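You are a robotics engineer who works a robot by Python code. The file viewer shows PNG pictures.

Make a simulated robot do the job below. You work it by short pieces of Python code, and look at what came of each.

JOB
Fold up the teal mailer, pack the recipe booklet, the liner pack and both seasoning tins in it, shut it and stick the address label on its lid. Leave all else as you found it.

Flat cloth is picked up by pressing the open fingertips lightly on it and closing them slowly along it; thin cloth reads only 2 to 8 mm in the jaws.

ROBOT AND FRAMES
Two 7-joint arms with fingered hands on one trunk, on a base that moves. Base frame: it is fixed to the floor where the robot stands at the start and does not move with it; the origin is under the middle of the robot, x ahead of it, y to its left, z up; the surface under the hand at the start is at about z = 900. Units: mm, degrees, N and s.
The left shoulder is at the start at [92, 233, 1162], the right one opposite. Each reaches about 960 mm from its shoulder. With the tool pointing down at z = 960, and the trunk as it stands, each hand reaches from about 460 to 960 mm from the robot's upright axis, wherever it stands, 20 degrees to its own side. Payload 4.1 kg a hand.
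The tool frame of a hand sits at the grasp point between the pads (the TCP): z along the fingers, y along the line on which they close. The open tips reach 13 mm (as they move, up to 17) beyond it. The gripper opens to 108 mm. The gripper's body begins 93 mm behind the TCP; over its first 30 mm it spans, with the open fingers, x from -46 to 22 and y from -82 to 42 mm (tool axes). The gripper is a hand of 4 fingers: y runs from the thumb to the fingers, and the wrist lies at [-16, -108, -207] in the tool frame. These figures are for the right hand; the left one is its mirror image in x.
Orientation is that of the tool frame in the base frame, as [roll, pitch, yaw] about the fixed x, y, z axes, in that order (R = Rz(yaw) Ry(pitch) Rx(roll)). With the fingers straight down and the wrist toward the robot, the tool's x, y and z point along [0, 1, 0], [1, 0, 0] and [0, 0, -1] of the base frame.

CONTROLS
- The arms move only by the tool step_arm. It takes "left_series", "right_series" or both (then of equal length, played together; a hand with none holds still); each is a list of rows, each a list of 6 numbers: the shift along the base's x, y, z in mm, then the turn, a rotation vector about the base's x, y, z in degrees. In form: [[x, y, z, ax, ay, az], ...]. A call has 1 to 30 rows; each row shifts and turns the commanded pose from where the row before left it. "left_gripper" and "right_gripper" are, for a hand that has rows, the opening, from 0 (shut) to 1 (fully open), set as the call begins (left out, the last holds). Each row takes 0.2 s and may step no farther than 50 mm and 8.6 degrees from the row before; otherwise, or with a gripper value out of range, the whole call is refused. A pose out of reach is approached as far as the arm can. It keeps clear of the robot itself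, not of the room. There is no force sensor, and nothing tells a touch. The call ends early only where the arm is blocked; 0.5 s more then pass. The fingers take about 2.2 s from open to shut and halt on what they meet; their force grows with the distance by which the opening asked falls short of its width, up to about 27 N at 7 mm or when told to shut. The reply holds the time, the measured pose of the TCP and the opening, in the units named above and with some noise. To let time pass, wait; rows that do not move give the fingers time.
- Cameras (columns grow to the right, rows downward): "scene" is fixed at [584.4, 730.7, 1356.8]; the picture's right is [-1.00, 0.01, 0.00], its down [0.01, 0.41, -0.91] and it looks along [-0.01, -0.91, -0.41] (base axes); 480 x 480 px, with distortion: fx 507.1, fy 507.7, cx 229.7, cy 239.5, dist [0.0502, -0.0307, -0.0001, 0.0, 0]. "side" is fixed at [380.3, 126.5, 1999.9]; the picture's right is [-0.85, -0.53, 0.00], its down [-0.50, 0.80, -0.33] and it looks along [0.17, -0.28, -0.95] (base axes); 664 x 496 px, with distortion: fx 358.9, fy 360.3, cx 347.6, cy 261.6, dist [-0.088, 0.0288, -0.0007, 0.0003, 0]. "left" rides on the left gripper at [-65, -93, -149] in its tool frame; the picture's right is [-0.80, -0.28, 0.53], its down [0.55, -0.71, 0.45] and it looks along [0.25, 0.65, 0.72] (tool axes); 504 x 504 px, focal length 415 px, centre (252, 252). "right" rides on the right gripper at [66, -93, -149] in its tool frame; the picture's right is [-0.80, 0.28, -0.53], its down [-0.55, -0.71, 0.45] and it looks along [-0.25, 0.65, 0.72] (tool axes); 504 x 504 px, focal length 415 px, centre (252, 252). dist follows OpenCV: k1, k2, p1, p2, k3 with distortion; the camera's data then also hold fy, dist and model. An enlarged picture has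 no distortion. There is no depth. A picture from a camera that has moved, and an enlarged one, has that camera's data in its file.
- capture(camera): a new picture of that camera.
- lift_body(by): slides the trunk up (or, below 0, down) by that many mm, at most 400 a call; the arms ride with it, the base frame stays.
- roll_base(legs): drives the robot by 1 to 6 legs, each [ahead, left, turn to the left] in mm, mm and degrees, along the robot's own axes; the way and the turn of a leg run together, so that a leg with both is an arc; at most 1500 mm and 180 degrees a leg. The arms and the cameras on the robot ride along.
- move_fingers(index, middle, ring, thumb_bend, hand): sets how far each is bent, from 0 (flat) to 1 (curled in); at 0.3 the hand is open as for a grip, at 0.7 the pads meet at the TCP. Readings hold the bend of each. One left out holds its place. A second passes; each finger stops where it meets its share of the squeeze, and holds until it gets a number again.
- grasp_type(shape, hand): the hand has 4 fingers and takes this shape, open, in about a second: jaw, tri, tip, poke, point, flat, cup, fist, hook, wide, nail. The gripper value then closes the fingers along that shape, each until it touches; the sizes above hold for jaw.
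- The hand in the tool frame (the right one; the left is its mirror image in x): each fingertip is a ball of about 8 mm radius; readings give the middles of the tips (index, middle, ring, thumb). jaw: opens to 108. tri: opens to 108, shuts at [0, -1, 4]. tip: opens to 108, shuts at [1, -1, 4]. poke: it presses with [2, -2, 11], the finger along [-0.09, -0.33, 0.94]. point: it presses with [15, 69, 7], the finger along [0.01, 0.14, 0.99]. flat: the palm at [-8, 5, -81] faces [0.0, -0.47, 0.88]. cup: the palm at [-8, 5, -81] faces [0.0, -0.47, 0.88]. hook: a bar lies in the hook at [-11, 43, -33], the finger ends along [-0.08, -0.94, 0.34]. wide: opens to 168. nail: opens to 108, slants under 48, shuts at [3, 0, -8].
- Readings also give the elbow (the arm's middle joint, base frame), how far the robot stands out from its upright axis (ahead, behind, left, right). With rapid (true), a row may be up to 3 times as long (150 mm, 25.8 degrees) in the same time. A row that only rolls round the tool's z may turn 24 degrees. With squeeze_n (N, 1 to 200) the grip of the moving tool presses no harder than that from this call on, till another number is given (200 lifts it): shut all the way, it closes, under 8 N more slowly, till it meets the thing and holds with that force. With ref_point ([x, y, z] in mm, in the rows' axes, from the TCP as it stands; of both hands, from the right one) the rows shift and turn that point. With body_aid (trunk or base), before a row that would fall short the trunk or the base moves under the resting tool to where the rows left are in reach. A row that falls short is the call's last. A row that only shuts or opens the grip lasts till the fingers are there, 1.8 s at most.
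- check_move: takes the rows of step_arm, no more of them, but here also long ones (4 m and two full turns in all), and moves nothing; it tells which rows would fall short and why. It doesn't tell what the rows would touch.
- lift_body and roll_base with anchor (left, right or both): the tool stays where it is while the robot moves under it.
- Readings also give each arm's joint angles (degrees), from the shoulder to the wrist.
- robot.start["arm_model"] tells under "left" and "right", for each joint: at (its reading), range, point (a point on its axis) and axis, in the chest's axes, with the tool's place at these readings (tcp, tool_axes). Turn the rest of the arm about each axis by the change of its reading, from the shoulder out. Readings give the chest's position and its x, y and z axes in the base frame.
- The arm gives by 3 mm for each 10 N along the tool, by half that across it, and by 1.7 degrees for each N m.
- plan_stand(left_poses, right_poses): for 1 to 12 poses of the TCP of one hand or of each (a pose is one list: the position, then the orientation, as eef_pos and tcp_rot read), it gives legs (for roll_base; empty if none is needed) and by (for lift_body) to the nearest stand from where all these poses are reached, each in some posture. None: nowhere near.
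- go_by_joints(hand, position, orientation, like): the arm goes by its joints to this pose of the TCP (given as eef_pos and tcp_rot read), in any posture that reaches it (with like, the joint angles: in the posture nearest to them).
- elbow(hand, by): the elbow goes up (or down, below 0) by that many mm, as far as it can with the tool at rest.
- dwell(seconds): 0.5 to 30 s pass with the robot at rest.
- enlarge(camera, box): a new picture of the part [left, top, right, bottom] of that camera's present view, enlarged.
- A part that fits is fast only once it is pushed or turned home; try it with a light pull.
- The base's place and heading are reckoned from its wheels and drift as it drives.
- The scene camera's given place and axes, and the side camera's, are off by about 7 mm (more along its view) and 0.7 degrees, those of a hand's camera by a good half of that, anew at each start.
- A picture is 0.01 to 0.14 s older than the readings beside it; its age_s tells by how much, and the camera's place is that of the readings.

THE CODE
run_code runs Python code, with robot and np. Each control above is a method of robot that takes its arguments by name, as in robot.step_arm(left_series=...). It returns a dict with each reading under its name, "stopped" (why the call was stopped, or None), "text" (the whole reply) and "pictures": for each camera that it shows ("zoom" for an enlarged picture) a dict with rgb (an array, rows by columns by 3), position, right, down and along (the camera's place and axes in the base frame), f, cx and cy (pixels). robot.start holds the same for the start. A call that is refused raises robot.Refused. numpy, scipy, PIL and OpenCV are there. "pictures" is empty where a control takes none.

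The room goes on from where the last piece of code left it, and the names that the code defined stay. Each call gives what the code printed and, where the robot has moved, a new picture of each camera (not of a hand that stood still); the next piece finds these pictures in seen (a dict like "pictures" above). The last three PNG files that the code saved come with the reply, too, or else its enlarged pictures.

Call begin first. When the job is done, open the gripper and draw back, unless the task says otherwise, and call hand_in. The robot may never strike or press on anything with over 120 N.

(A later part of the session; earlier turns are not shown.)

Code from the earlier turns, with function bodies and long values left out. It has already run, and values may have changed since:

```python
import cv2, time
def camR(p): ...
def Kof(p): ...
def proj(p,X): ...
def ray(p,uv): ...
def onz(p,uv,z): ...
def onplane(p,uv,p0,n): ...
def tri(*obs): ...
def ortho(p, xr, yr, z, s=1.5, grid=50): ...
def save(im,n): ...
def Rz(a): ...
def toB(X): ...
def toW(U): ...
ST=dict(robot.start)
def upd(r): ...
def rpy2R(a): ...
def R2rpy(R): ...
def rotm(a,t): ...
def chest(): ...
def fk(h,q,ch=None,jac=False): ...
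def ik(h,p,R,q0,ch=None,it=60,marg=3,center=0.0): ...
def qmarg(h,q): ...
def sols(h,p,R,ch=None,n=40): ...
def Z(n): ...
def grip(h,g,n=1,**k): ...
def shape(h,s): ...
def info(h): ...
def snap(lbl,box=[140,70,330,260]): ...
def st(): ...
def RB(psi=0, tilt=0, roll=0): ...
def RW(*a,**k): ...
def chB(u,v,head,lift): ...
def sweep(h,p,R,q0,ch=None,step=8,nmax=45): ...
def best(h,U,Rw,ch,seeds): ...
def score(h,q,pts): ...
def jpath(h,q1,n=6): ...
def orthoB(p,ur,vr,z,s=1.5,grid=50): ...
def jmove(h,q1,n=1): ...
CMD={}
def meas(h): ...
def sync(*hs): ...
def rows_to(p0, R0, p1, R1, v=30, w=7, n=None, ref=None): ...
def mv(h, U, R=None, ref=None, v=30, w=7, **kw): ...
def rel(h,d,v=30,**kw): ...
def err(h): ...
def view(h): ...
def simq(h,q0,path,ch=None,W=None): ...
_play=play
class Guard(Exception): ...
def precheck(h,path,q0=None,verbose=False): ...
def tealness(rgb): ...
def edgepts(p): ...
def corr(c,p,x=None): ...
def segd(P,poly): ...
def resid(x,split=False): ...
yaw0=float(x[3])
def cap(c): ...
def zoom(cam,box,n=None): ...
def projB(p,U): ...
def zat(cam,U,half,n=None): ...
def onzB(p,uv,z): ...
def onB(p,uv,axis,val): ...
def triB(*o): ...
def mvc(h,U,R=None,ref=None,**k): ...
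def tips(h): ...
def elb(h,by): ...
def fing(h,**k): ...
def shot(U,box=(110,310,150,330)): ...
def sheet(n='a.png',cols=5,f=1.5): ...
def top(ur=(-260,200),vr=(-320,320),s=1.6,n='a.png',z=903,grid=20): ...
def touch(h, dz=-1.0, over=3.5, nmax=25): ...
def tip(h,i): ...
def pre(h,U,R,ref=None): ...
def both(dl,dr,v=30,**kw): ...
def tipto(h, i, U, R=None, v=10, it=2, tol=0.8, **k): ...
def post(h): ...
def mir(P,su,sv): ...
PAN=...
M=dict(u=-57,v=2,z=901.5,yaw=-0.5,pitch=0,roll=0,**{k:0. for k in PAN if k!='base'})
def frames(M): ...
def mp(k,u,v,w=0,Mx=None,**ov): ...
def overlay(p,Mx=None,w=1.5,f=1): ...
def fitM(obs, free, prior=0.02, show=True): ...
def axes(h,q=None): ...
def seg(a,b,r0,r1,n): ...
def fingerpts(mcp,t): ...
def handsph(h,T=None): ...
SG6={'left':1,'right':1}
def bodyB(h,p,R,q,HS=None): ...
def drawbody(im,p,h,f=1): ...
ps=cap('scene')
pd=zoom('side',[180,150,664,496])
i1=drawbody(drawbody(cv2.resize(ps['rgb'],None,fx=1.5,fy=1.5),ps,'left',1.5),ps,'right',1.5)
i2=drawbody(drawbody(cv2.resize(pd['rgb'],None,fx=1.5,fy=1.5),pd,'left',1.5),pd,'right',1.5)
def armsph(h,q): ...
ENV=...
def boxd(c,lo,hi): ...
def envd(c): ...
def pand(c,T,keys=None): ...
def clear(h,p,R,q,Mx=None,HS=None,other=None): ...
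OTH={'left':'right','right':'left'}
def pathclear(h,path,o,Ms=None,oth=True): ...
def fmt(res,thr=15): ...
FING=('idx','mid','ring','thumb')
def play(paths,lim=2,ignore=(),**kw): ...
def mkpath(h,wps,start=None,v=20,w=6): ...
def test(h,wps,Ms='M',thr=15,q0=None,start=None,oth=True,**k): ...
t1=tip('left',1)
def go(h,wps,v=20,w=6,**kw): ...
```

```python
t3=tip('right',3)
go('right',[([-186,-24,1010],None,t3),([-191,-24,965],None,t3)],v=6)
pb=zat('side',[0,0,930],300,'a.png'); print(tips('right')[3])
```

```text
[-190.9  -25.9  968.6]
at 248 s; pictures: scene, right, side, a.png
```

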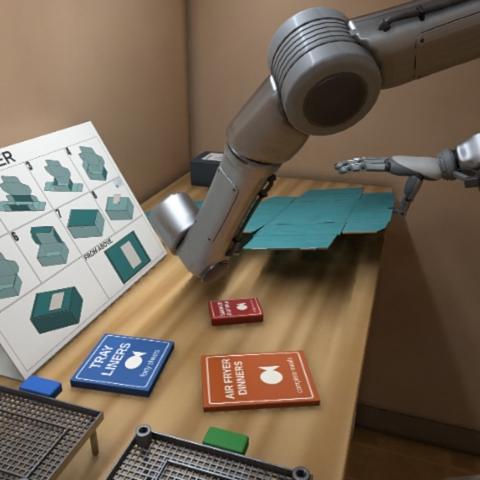

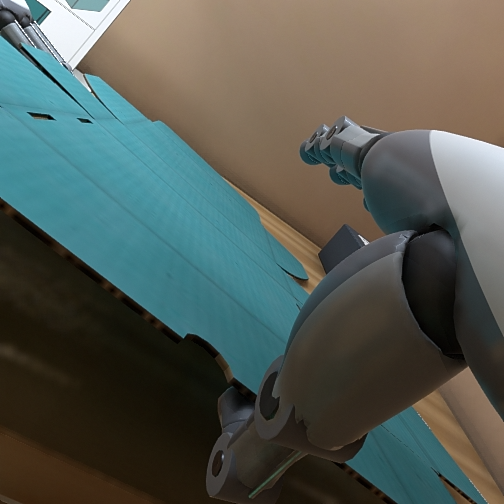

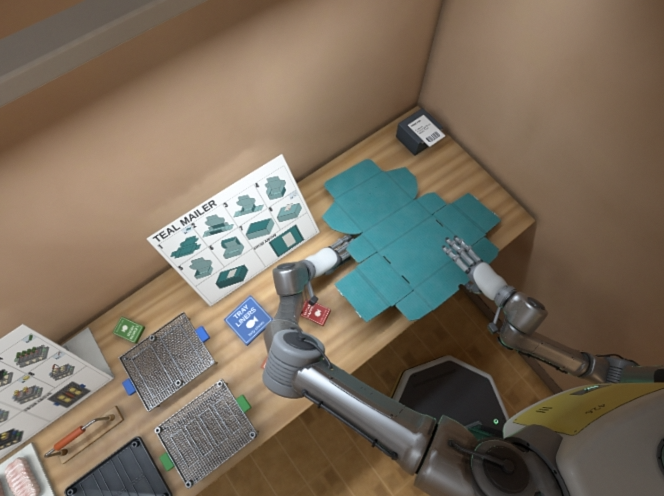

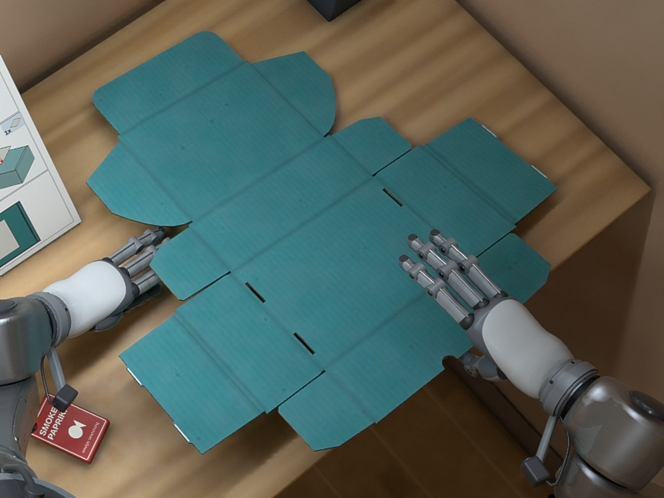

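```python
go('right',[([-196,-24,925],None,t3),([-200,-24,905],None,t3),([-203,-24,885],None,t3),([-240,-24,880],None,t3)],v=6)
go('right',[([-250,-24,980],None,t3)]); shape('right','flat'); upd(robot.dwell(seconds=1.5)); sync('right'); info('right')
pb=zat('side',[0,0,930],300,'a.png'); pa=zat('scene',[0,0,930],300,'b.png')
```

```text
right [199.6, -299.3, 989.6] [150.2, 0.0, 69.3] w 103.3 flat [0.01, 0.0, 0.0, 0.3] [[11.9, 103.0, -26.7], [-12.1, 113.6, -21.4], [-35.5, 104.8, -26.5], [13.9, 53.4, -29.8]]
at 258 s; pictures: scene, right, left, side, a.png, b.png
```

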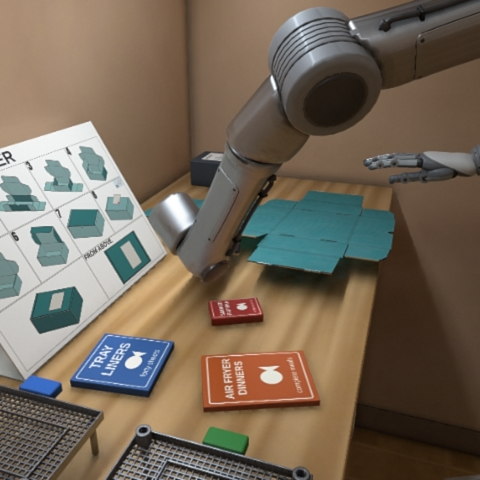

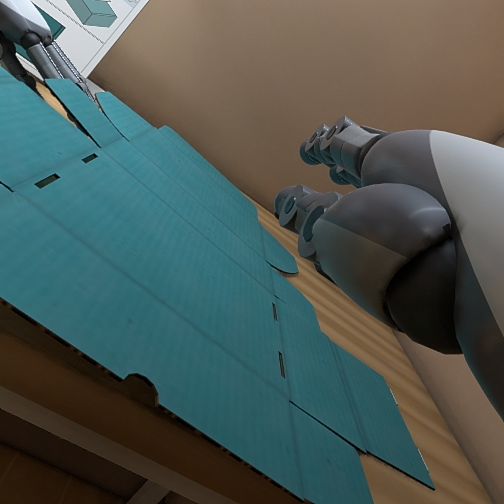

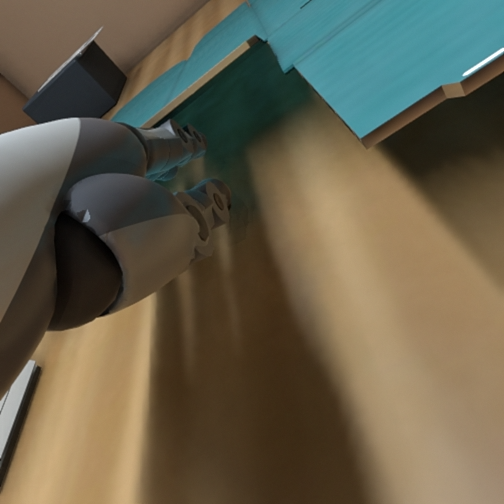

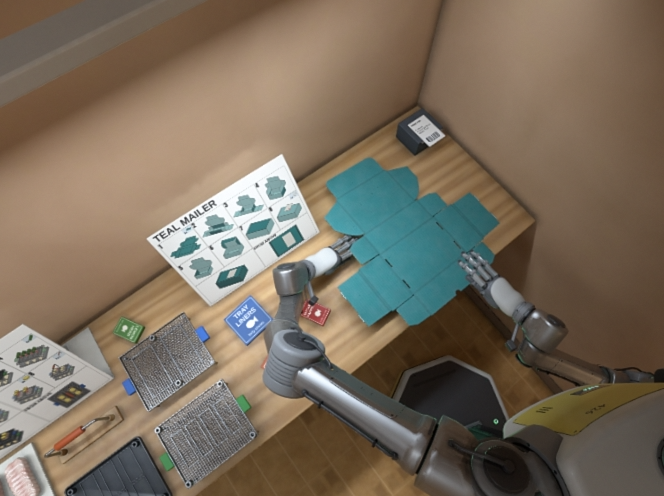

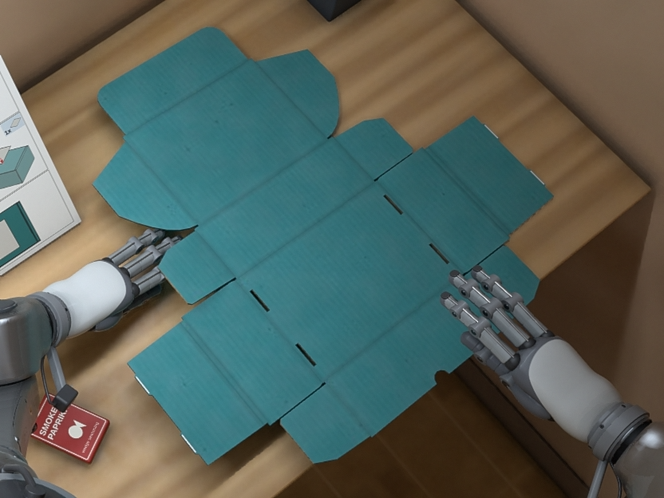

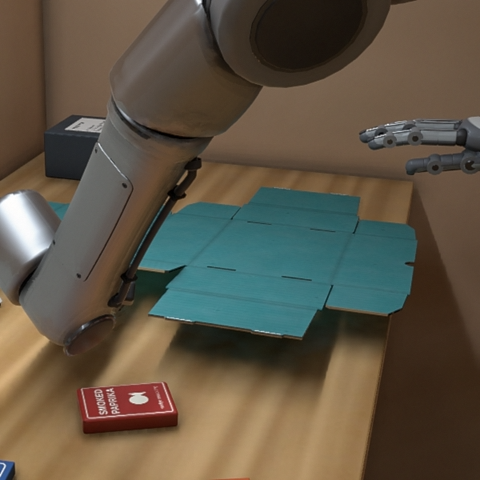

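```python
obs=[(pb,(127,361),'L3',75,292.6,1.5),(pb,(208,464),'L3',-75,292.6,1.5),(pb,(472,116),'R3',75,-292.6,1.5),(pb,(553,195),'R3',-75,-292.6,1.5),(pb,(159,265),'BL',146,194,1.5),(pb,(189,303),'BL',87,194,1.5),(pb,(313,463),'FL',-146,194,1.5),(pb,(382,118),'BR',146,-194,1.5),(pb,(93,184),'DL',289,183.6,1.5),(pb,(119,215),'DL',233,183.6,1.5),(pb,(306,49),'DR',289,-183.6,1.5),(pb,(235,279),'base',80.5,119,1.5),(pb,(325,383),'base',-80.5,119,1.5),(pb,(376,181),'base',80.5,-119,1.5),
(pa,(149,314),'L3',75,292.6,1.5),(pa,(302,336),'L3',-75,292.6,1.5),(pa,(387,313),'FL',-146,194,1.5),(pa,(261,187),'R3',75,-292.6,1.5),(pa,(360,197),'R3',-75,-292.6,1.5),(pa,(185,264),'base',80.5,119,1.5)]
fitM(obs,['u','v','z','yaw','pitch','roll','F','B','lid','L1','R1','BL'])
for k,u,v in [('BL',90,194),('BL',146,194),('B',160,117),('base',80,119),('base',-80,-119),('base',80,-119),('DL',185,149),('DL',207,167),('DL',233,183),('DL',289,183),('tuck',400,0)]: print(k,mp(k,u,v,-1.5))
print(tips('left'))
pl=zoom('left',[60,0,310,250]);save(overlay(pl),'a.png');save(zoom('right',[0,0,200,200])['rgb'],'b.png')
```

```text
{'u': -40.5, 'v': -5.7, 'z': 921.9, 'yaw': 0.1, 'pitch': 0.1, 'roll': 6.7, 'F': -1.6, 'B': 1.4, 'lid': -2.2, 'L1': -0.1, 'R1': 3.9, 'BL': 12.5} res [-0.8  1.8 -0.7  1.   0.9 -1.3  0.8  0.5 -0.8  0.1 -0.1 -0.7  0.7 -0.2  0.8 -0.4 -1.3 -0.7 -0.1  0.5  0.8  0.6  1.8  0.2 -1.6 -2.7 -0.8  0.3 -1.3 -0.9 -0.3
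 -0.2  0.4  0.3 -1.1  0.6 -0.4  0.5  3.4  1. ]
BL [ 48.9 183.8 959.5]
BL [104.9 183.7 960.7]
B [119.3 110.7 935.6]
base [ 39.3 112.8 934.1]
base [-120.4 -123.8  906.7]
base [  39.6 -123.6  906.5]
DL [144.2 142.5 939.1]
DL [166.2 160.4 940.9]
DL [192.2 176.4 942.4]
DL [248.2 176.6 941.5]
tuck [359.4  -4.9 918.6]
[[103.4 143.  925.1]
 [128.  133.3 920.5]
 [151.3 146.2 923.8]
 [ 98.5 193.5 917. ]]
at 258 s; pictures: a.png, b.png
```

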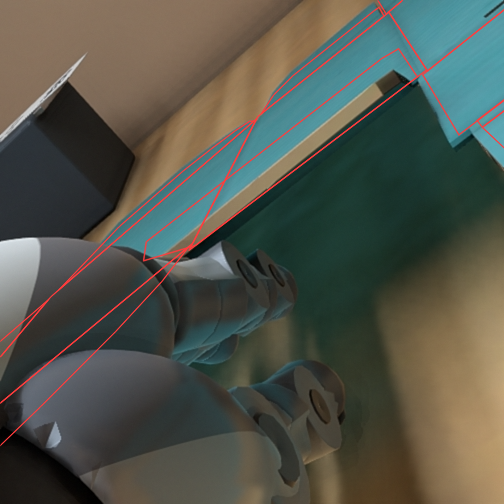

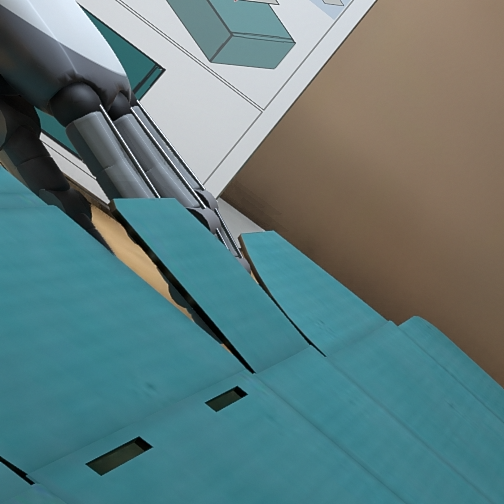

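```python
go('left',[([132,135,950],RB(-86,16),t1),([140,92,928],RB(-86,16),t1)],v=6); print(tips('left'))
pb=zat('side',[0,0,930],300,'a.png'); save(zoom('right',[0,0,200,200])['rgb'],'b.png')
```

```text
[[115.4 101.4 931.4]
 [140.1  91.4 927.6]
 [163.3 104.5 930. ]
 [110.6 151.1 919.6]]
at 261 s; pictures: scene, left, side, a.png, b.png
```

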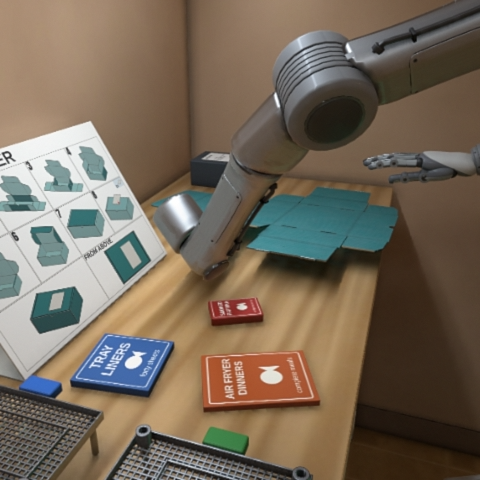

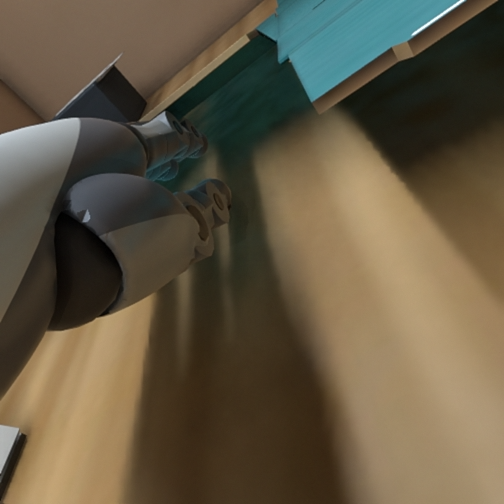

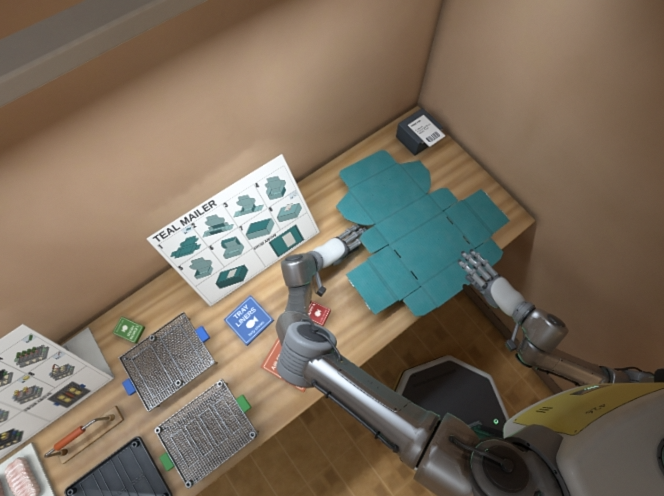

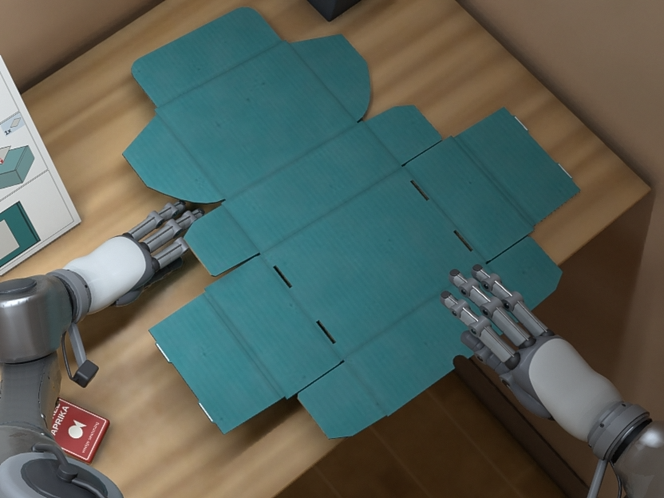

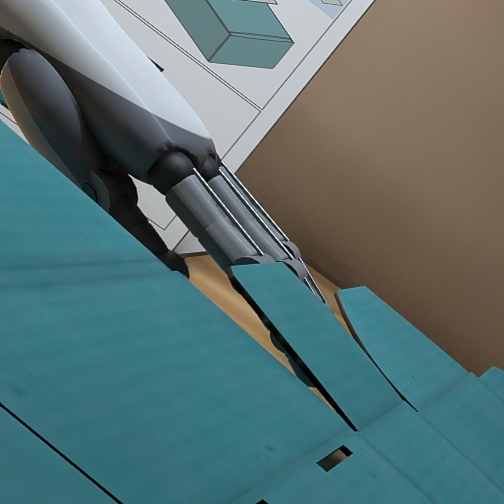

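```python
pa=zat('scene',[0,0,930],300,'b.png')
obs=[(pb,(148,329),'L3',75,292.6,1.5),(pb,(224,434),'L3',-75,292.6,1.5),(pb,(504,107),'R3',75,-292.6,1.5),(pb,(580,190),'R3',-75,-292.6,1.5),(pb,(184,237),'BL',146,194,1.5),(pb,(213,276),'BL',87,194,1.5),(pb,(328,438),'FL',-146,194,1.5),(pb,(413,106),'BR',146,-194,1.5),(pb,(122,154),'DL',289,183.6,1.5),(pb,(147,186),'DL',233,183.6,1.5),(pb,(340,33),'DR',289,-183.6,1.5),(pb,(259,253),'base',80.5,119,1.5),(pb,(344,361),'base',-80.5,119,1.5),(pb,(403,165),'base',80.5,-119,1.5),(pb,(489,263),'base',-80.5,-119,1.5)]
ps=cap('scene')
obs+=[(ps,(247,247),'L3',75,292.6,1.5),(ps,(326,261),'L3',-75,292.6,1.5),(ps,(373,250),'FL',-146,194,1.5),(ps,(318,187),'R3',75,-292.6,1.5),(ps,(370,193),'R3',-75,-292.6,1.5)]
fitM(obs,['u','v','z','yaw','pitch','roll','B','L1','R1','BL'])
for k,u,v in [('BL',90,194),('BL',146,194),('B',160,117),('base',80,119),('base',-80,-119),('base',80,-119),('base',20,-90),('DL',185,149),('DL',207,167),('DL',233,183),('DL',289,183),('tuck',400,0)]: print(k,mp(k,u,v,-1.5))
save(overlay(pa),'b.png')
```

```text
{'u': -41.1, 'v': -44.2, 'z': 924.7, 'yaw': -3.0, 'pitch': -0.1, 'roll': 7.1, 'B': 0.8, 'L1': -0.5, 'R1': 3.5, 'BL': 10.5} res [-0.3  1.2 -0.9  0.8 -0.4 -0.3  1.   0.  -0.6  0.  -1.1 -1.1  1.1  0.7  1.  -2.   0.1 -0.5  0.4  0.   1.5  1.6  2.4  1.7 -1.4 -2.6  0.9  1.6 -4.  -2.4 -1.5
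  0.1 -0.1 -1.   3.   0.9 -2.4  0.   1.8  0.5]
BL [ 58.6 140.8 961.1]
BL [114.5 137.7 962. ]
B [124.8  63.3 939. ]
base [ 45.   69.7 937.9]
base [-127.3 -157.7  908.5]
base [  32.5 -166.2  908.7]
base [ -25.9 -134.2  912.2]
DL [151.4  93.8 942.5]
DL [174.3 110.5 944.3]
DL [201.1 125.1 945.7]
DL [257.  122.3 944.5]
tuck [358.2 -64.7 919.6]
at 261 s; pictures: b.png
```

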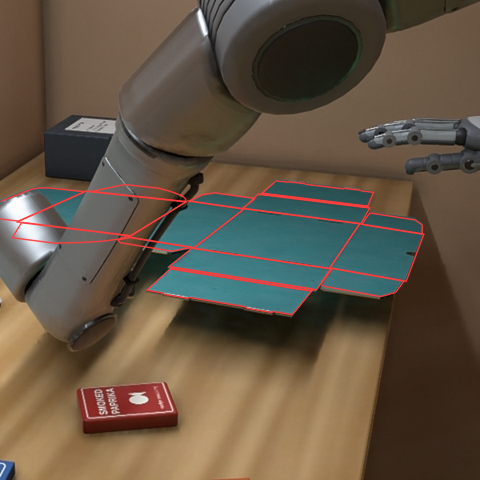

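```python
r1=tip('right',1)
test('right',[([-30,-135,960],RB(0,0),r1),([-30,-135,920],RB(0,0),r1)])
go('right',[([-30,-135,960],RB(0,0),r1)]); print(tipto('right',1,[-30,-135,925]))
go('right',[([-30,-135,908],RB(0,0),r1)],v=5); print(tips('right'),err('right'))
test('left',[([140,92,950],RB(-86,26),t1),([165,30,950],RB(-86,26),t1)],Ms=None)
go('left',[([140,92,950],RB(-86,26),t1),([155,50,950],RB(-86,26),t1)],v=6); print(tips('left'))
pb=zat('side',[0,0,930],300,'a.png'); save(cap('right')['rgb'],'b.png')
```

```text
right marg 19 err 0.0 vmin -262 elbclr 290 q [ 13.   24.2 -44.  110.    6.3 -69.5  34.9] elb [-565.9 -253.4 1050.7]
   n 11 mid-base:-3@10 idx-base:-0@10 thumb-base:3@10 ring-base:5@10 ring-R1:7@10 thumb-F:9@10 mid-table:12@10
[ -28.6 -134.4  923.1]
[[ -41.7 -110.8  913.9]
 [ -27.8 -134.2  911.5]
 [ -40.  -158.2  913.8]
 [ -90.6 -108.5  916.4]] (array([-0.9,  0.2, -0.5]), array([-0.1, -0.6, -0.1]))
left marg 30 err 0.1 vmin 263 elbclr 214 q [  56.    33.3 -115.4   32.2   34.2   54.6   47.4] elb [-120.9  384.9 1214. ]
   n 6 wrist-paprika:11@3 thumb-table:11@0 fore-paprika:12@3
[[128.9  57.6 949.6]
 [153.7  48.5 948.5]
 [177.   61.9 949. ]
 [124.4 105.9 929.8]]
at 271 s; pictures: scene, right, left, side, a.png, b.png
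```

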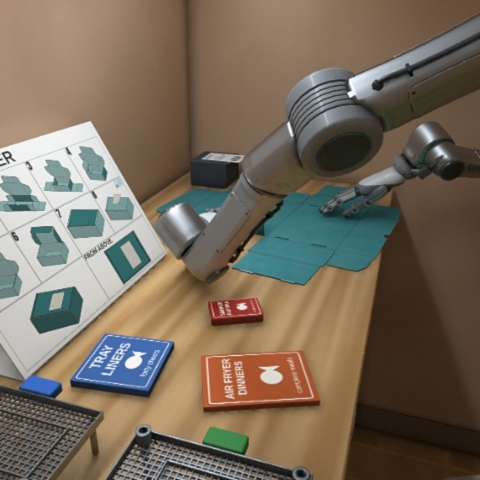

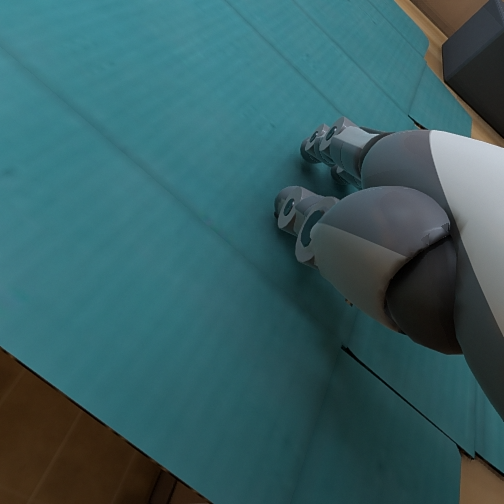

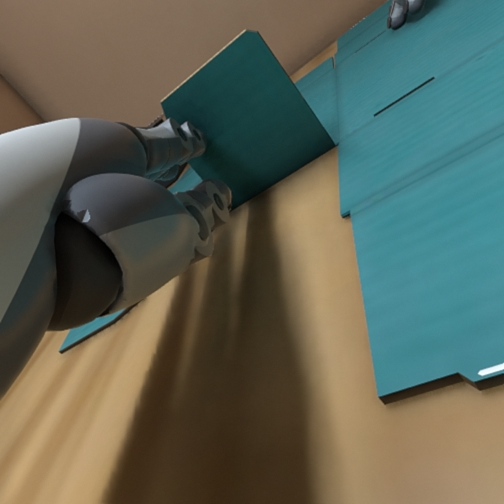

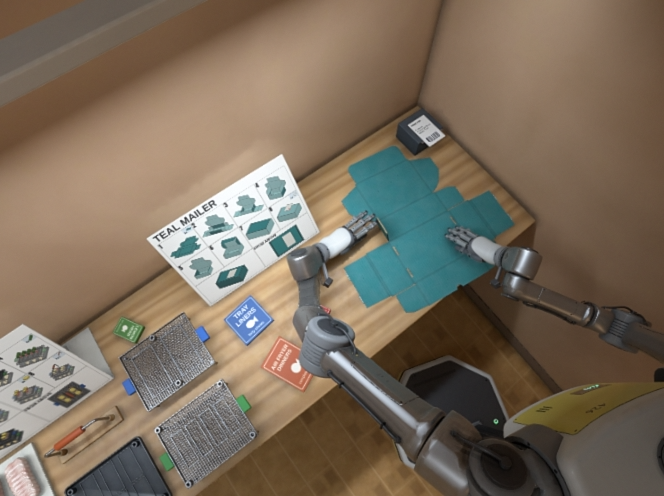

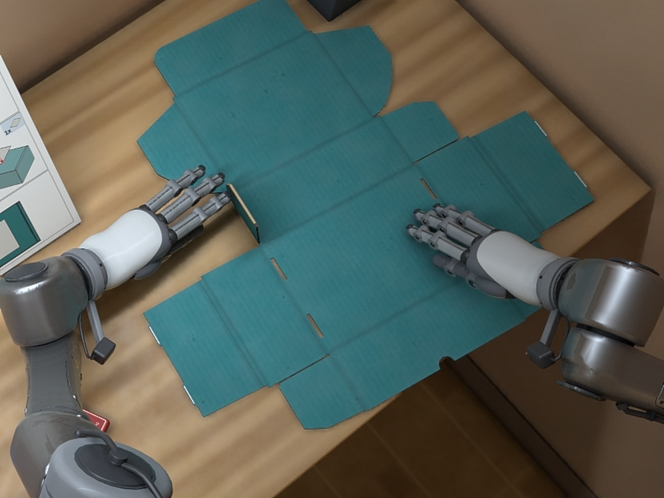

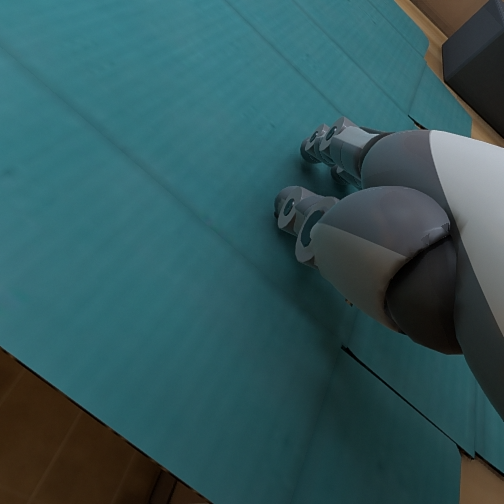

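```python
obs=[(pb,(143,313),'L3',75,292.6,1.5),(pb,(203,416),'L3',-75,292.6,1.5),(pb,(526,111),'R3',75,-292.6,1.5),(pb,(594,200),'R3',-75,-292.6,1.5),(pb,(305,428),'FL',-146,194,1.5),(pb,(434,101),'BR',146,-194,1.5),(pb,(136,143),'DL',289,183.6,1.5),(pb,(369,25),'DR',289,-183.6,1.5),(pb,(327,353),'base',-80.5,119,1.5),(pb,(416,161),'base',80.5,-119,1.5)]
for k in M:
    if k not in('u','v','yaw'): M[k]=0.
M['z']=901.5
fitM(obs,['u','v','yaw'])
pl=cap('left')
fitM([(pl,(247,30),'BL',87,194,1.5),(pl,(161,103),'BL',146,194,-1.5),(pb,(254,224),'BL',87,194,1.5),(pb,(231,184),'BL',146,194,1.5)],['BL'])
go('left',[([150,130,960],RB(-86,22),t1)],v=10)
pl=cap('left');save(overlay(pl),'a.png')
upd(robot.dwell(seconds=5));pl2=cap('left');save(overlay(pl2),'b.png')
```

```text
{'u': -33.5, 'v': -55.6, 'yaw': -8.7} res [-0.  -0.5  0.6  0.8 -1.6 -0.8  0.3 -0.7 -0.2  0.3 -0.3  0.4  1.3 -3.3 -0.4  0.8  1.6 -0.7 -1.2  3.9]
{'BL': 77.7} res [-0.2 -2.  -1.2 -0.2  0.8 -0.9 -1.7  0.3]
at 278 s; pictures: scene, left, side, a.png, b.png
```

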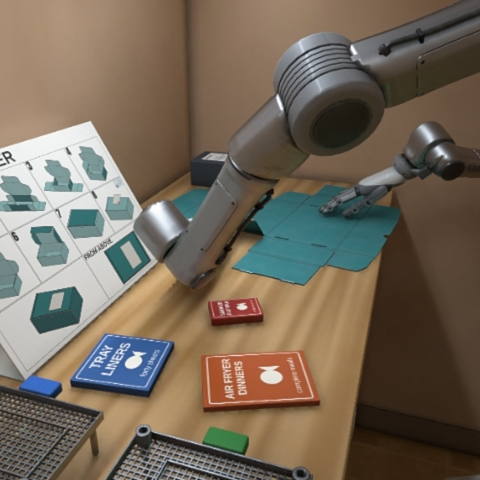

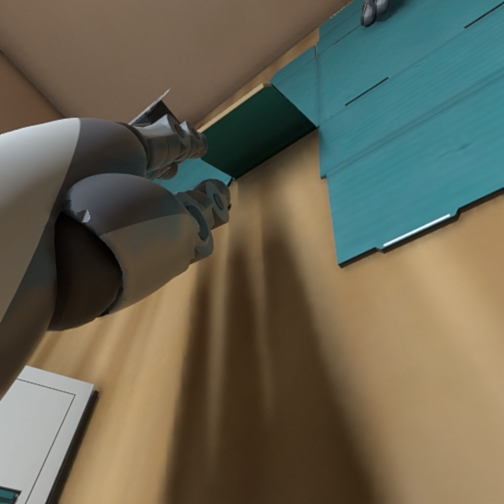

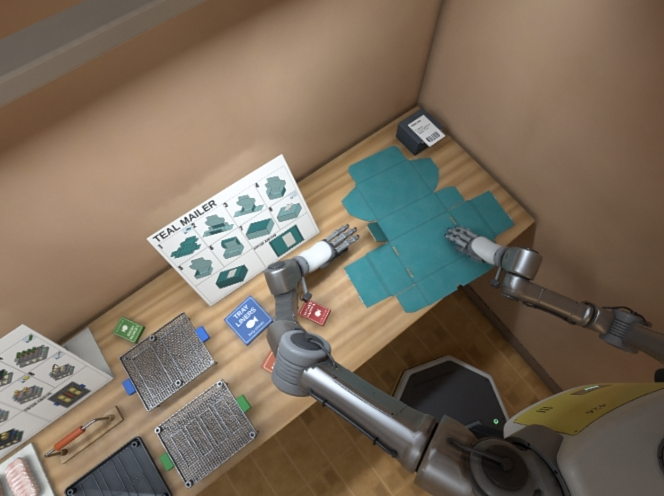

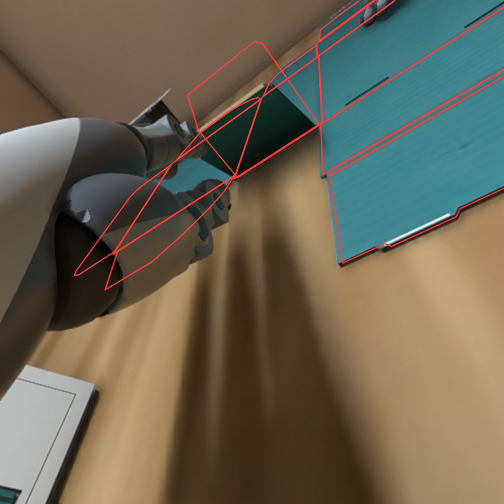

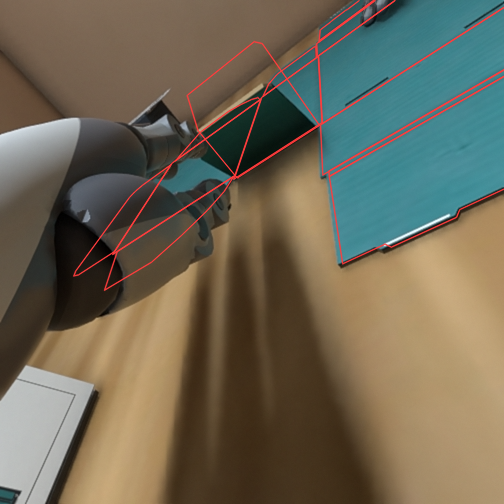

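```python
pb=zat('side',mp('BL',120,150),100,'a.png')
fitM([(pl2,(263,84),'BL',87,194,0)],['BL'])
save(overlay(pb),'b.png')
```

```text
{'BL': 46.7} res [ 1.7 -0.7]
at 278 s; pictures: a.png, b.png
```

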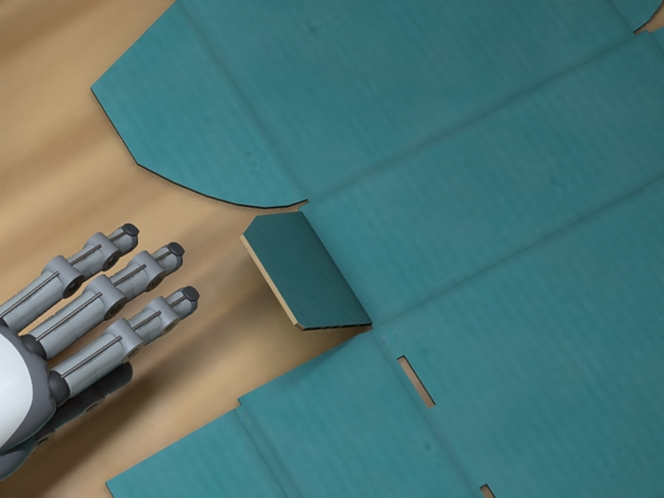

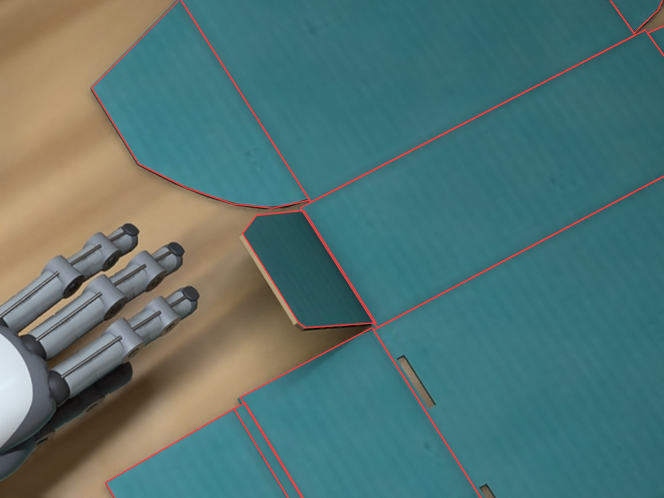

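```python
def Mwith(**ov): m=dict(M);m.update(ov);return m
def arc(k,u,v,angs,r=8,hinge=None,**ov):
    return [mp(k,u,v,-(1.5+r),**{(hinge or k):a},**ov) for a in angs]
def testM(h,wps,Mlist,thr=10,v=20,w=6,**k):
    # one model state per waypoint
    path=[];Ms=[];start=k.pop('start',None) or CMD[h]
    for wp,m in zip(wps,Mlist):
        s=mkpath(h,[wp],start,v,w);path+=s;start=s[-1];Ms+=[m]*len(s)
    m_,E,vmin,ze,o=precheck(h,path,k.get('q0'),verbose=True)
    print('   n',len(path),fmt(pathclear(h,path,o,Ms,k.get('oth',True)),thr));return path,o
angs=np.arange(45,126,8)
Rl=RB(-90+M['yaw'],12)
wps=[(arc('BL',130,178,[40],r=25)[0]+[0,0,8],Rl,t1)]+[(P,Rl,t1) for P in arc('BL',130,178,angs)]
testM('left',wps,[M]+[Mwith(BL=a) for a in angs]);
```

```text
left marg 20 err 0.2 vmin 226 elbclr 263 q [  68.3   39.5 -124.6   49.5   21.    47.3   53.1] elb [ -87.5  393.3 1298.3]
   n 14 mid-BL:0@5 idx-BL:7@3 ring-BL:7@3
at 278 s; pictures: none, as the robot has not moved
```

```python
go('left',wps[:1]); sync('left'); go('left',wps,v=10); print(err('left'))
pb=zat('side',mp('BL',120,130),100); M['BL']=125; i1=overlay(pb)
go('left',[(arc('BL',130,178,[70],r=35)[0]+[0,0,10],Rl,t1)],v=10); upd(robot.dwell(seconds=1))
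pb2=zat('side',mp('BL',120,130),100); M['BL']=94; pl=cap('left')
save(np.hstack([i1,overlay(pb2)]),'a.png'); save(overlay(pl),'b.png')
```

```text
(array([-0.3,  1.5, -0. ]), array([-0.4, -0. ,  0.2]))
at 287 s; pictures: scene, left, side, a.png, b.png
```

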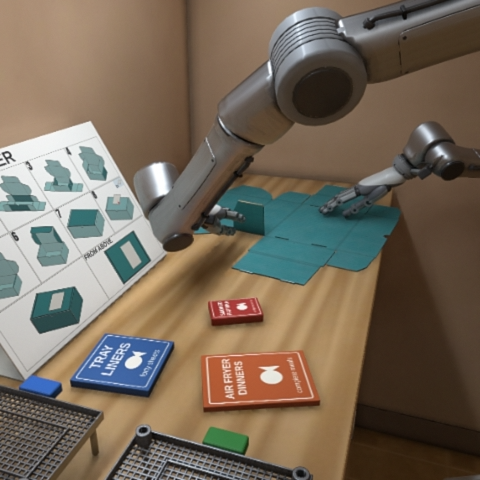

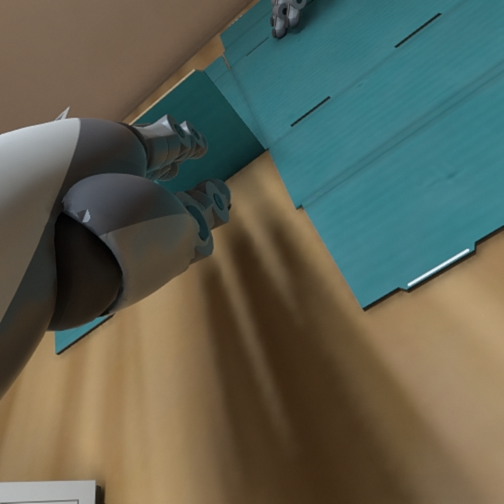

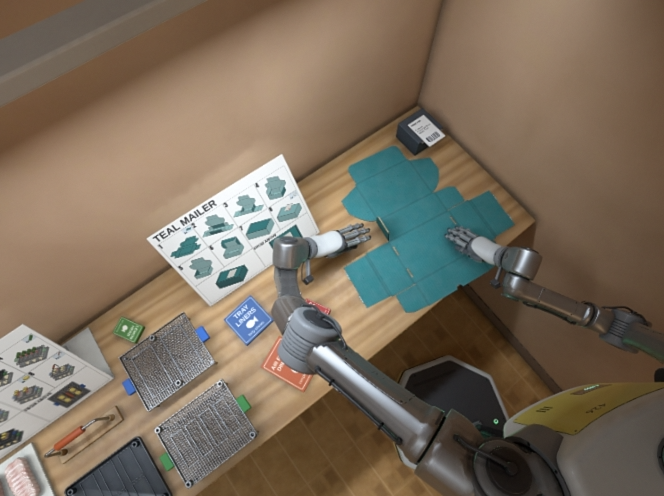

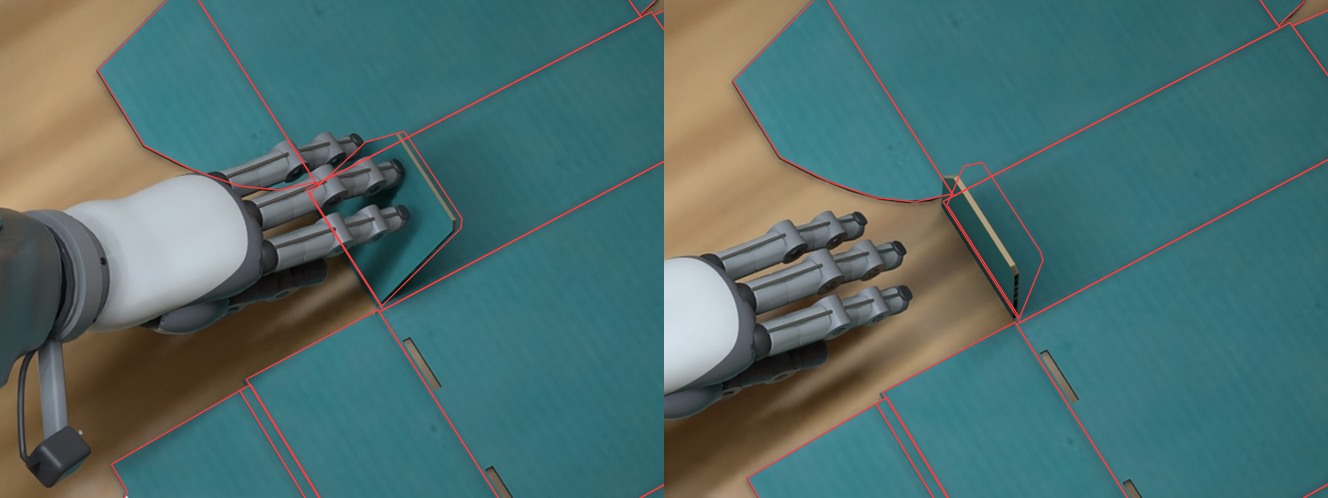

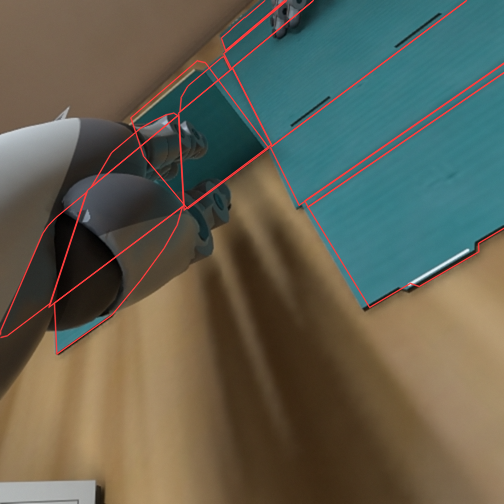

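```python
M['BL']=120;fitM([(pb,(456,219),'BL',87,194,0),(pb,(401,134),'BL',146,194,0)],['BL'])
M['BL']=80;fitM([(pb2,(1014-664,267),'BL',87,194,0),(pb2,(957-664,177),'BL',146,194,0)],['BL'])
```

```text
{'BL': 123.4} res [ 0.7  0.  -0.9 -1.2]
{'BL': 83.1} res [-0.1 -0.7 -0.7 -0.7]
at 287 s; pictures: none, as the robot has not moved
```

```python
def Rax(ax,deg): return rotm(np.array(ax,float)/np.linalg.norm(ax),np.radians(deg))
def gripR(y,z):
    y=np.array(y,float);z=np.array(z,float);y/=np.linalg.norm(y);z=z-y*(z@y);z/=np.linalg.norm(z);return np.stack([np.cross(y,z),y,z],1)
def Rcur(h): return Rz(-yaw0)@CMD[h][1]
def Ucur(h): return toB(CMD[h][0])
rel('left',[0,20,90]); shape('left','jaw'); grip('left',0.45); sync('left'); info('left')
rel('right',[0,0,50]); 
Rp=frames(M)['BL'][0]
def earpose(m,rho,rad=55,uu=118):
    Rp,tp=frames(m)['BL'];z=-Rp[:,1]*np.cos(np.radians(rho))-Rp[:,0]*np.sin(np.radians(rho))
    return (mp('BL',uu,117+rad,0,Mx=m),gripR(Rp[:,2],z),None)
g=earpose(M,25)
pre_=(g[0]-60*g[1][:,2],g[1],None)
path,o=test('left',[pre_,g])
Mt=Mwith(u=-55,v=15,yaw=0)
ms=[Mt]+[dict(Mt,B=a) for a in range(10,81,10)]
testM('left',[earpose(m,25) for m in ms],ms,start=path[-1],q0=o[-1][0]);
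```

```text
left [608.0, -185.9, 1001.7] [167.7, -0.1, -28.7] w 48.0 jaw [0.52, 0.52, 0.52, 0.52] [[-9.0, 31.6, 3.8], [9.8, 32.5, 4.2], [27.7, 32.7, 0.6], [2.9, -32.2, 2.5]]
left marg 2 err 24.5 vmin 135 elbclr 260 q [  69.8   21.1 -144.8   17.6   29.2   76.5   83.8] elb [-102.8  284.8 1259.6]
   n 12 
left marg 2 err 11.5 vmin 151 elbclr 248 q [ 46.   58.3 -99.9 106.6 -47.8 -40.5  55.7] elb [-155.8  548.1 1257.4]
   n 21 thumb-BL:-10@2
at 292 s; pictures: scene, right, left, side
```

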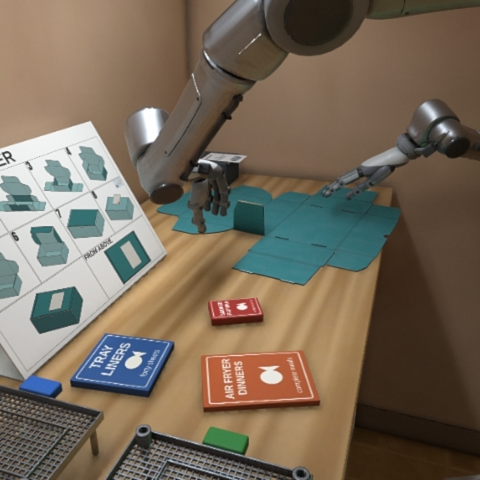

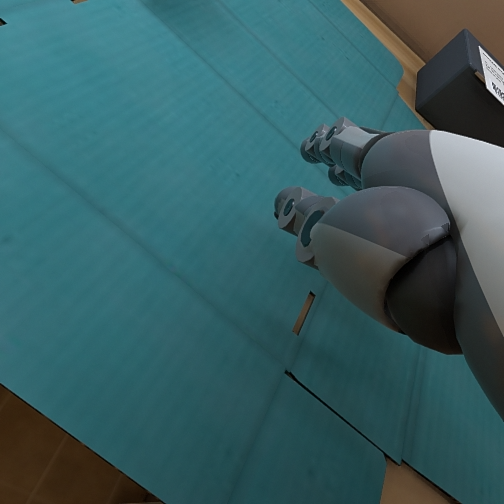

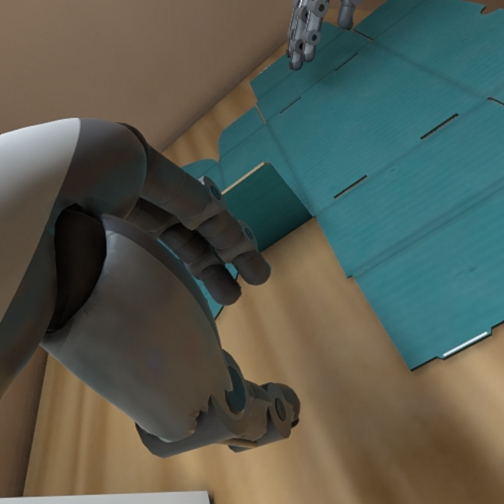

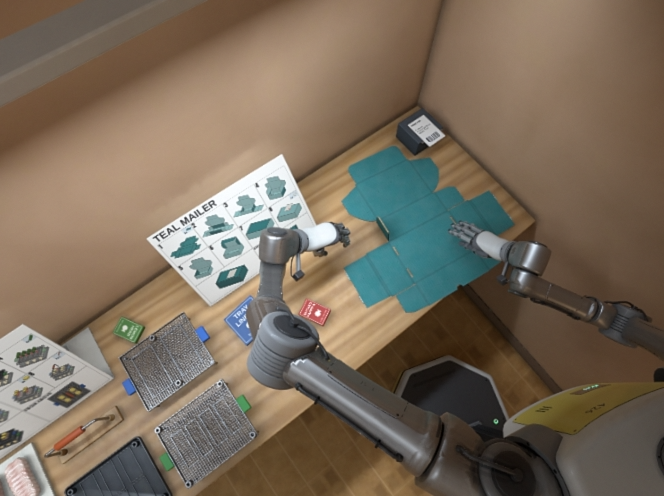

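```python
elb('left',-80); st()
for rho in (5,12):
    g=earpose(M,rho);pre_=(g[0]-55*g[1][:,2],g[1],None)
    path,o=test('left',[pre_,g])
    ms=[Mt]+[dict(Mt,B=a) for a in range(10,71,10)]
    testM('left',[earpose(m,rho) for m in ms],ms,start=path[-1],q0=o[-1][0]);
```

```text
left B [ 125.2  224.7 1001.1] [167.8, -0.1, -28.6] q [55.4, 57.0, -82.4, 54.6, -26.0, 57.5, 75.1] elbB [-119.4  514.1 1301. ]
right B [-146.8 -119.9  933. ] [179.9, 0.0, 69.5] q [13.9, 24.9, -43.4, 115.7, 7.2, -75.3, 35.5] elbB [-561.7 -261.2 1054.7]
t 292.9 stopped None robot [-106.4, 11.4, -39.9] chest [-106.5, 5.6, 1395.6] out [727.0, 289.0, 577.0, 453.0]
left marg 37 err 0.0 vmin 137 elbclr 269 q [ 63.2  34.3 -90.9  39.5 -28.7  54.1  87.2] elb [ -93.9  361.4 1269.1]
   n 12 
left marg 21 err 0.1 vmin 156 elbclr 275 q [  62.8   51.3 -126.3  103.   -54.1  -61.9   72. ] elb [-104.9  477.1 1302.8]
   n 19 thumb-BL:-10@2
left marg 20 err 0.1 vmin 134 elbclr 254 q [ 63.9  26.6 -93.7  22.5 -23.8  67.8  86.3] elb [-102.1  312.7 1253.7]
   n 12 
left marg 17 err 0.1 vmin 153 elbclr 264 q [  67.7   52.1 -129.6  104.8  -50.9  -56.6   77.3] elb [ -95.9  471.3 1329.9]
   n 19 thumb-BL:-10@2
at 293 s; pictures: scene, side
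```

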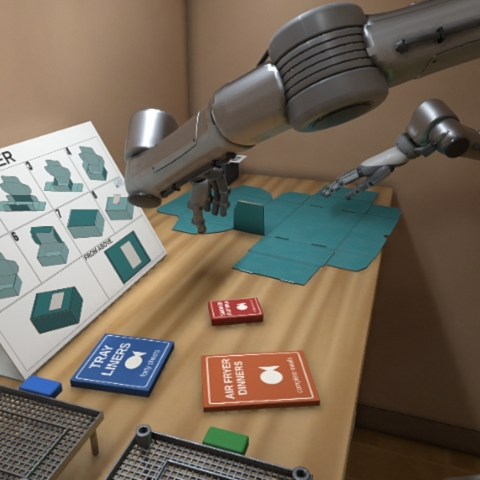

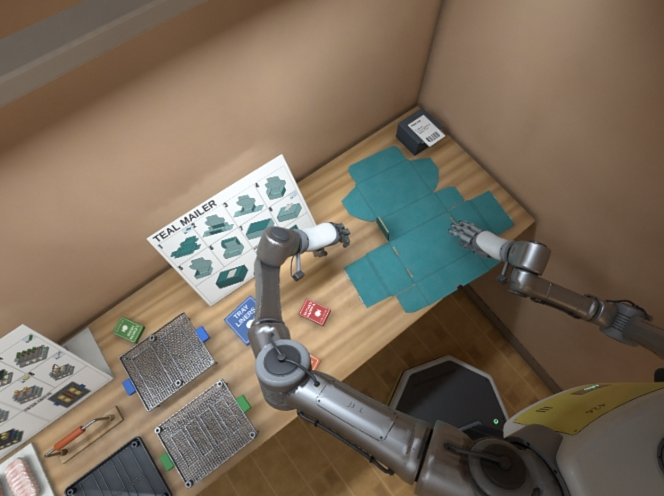

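```python
rho=8;g=earpose(M,rho);pre_=(g[0]-55*g[1][:,2],g[1],None)
go('left',[(Ucur('left')+[0,0,20],None,None),pre_]); sync('left'); go('left',[pre_,g],v=12)
grip('left',0.0,squeeze_n=15); upd(robot.dwell(seconds=0.5)); info('left'); print(err('left'))
zat('right',g[0],90,'b.png')
go('left',[earpose(Mt,rho)],v=5,w=1)
top(ur=(-260,260),vr=(-340,340),s=1.4);
```

```text
left [524.2, -338.8, 955.0] [173.0, 7.7, -30.4] w 0.0 jaw [0.7, 0.71, 0.71, 0.68] [[-10.9, 3.1, 2.8], [9.6, 2.6, 4.5], [27.9, 3.0, -0.1], [-0.5, -10.8, 3.0]]
(array([-2.1,  2.7, -1.1]), array([-0.1, -0.2, -0.4]))
at 305 s; pictures: scene, left, side, b.png, a.png
```

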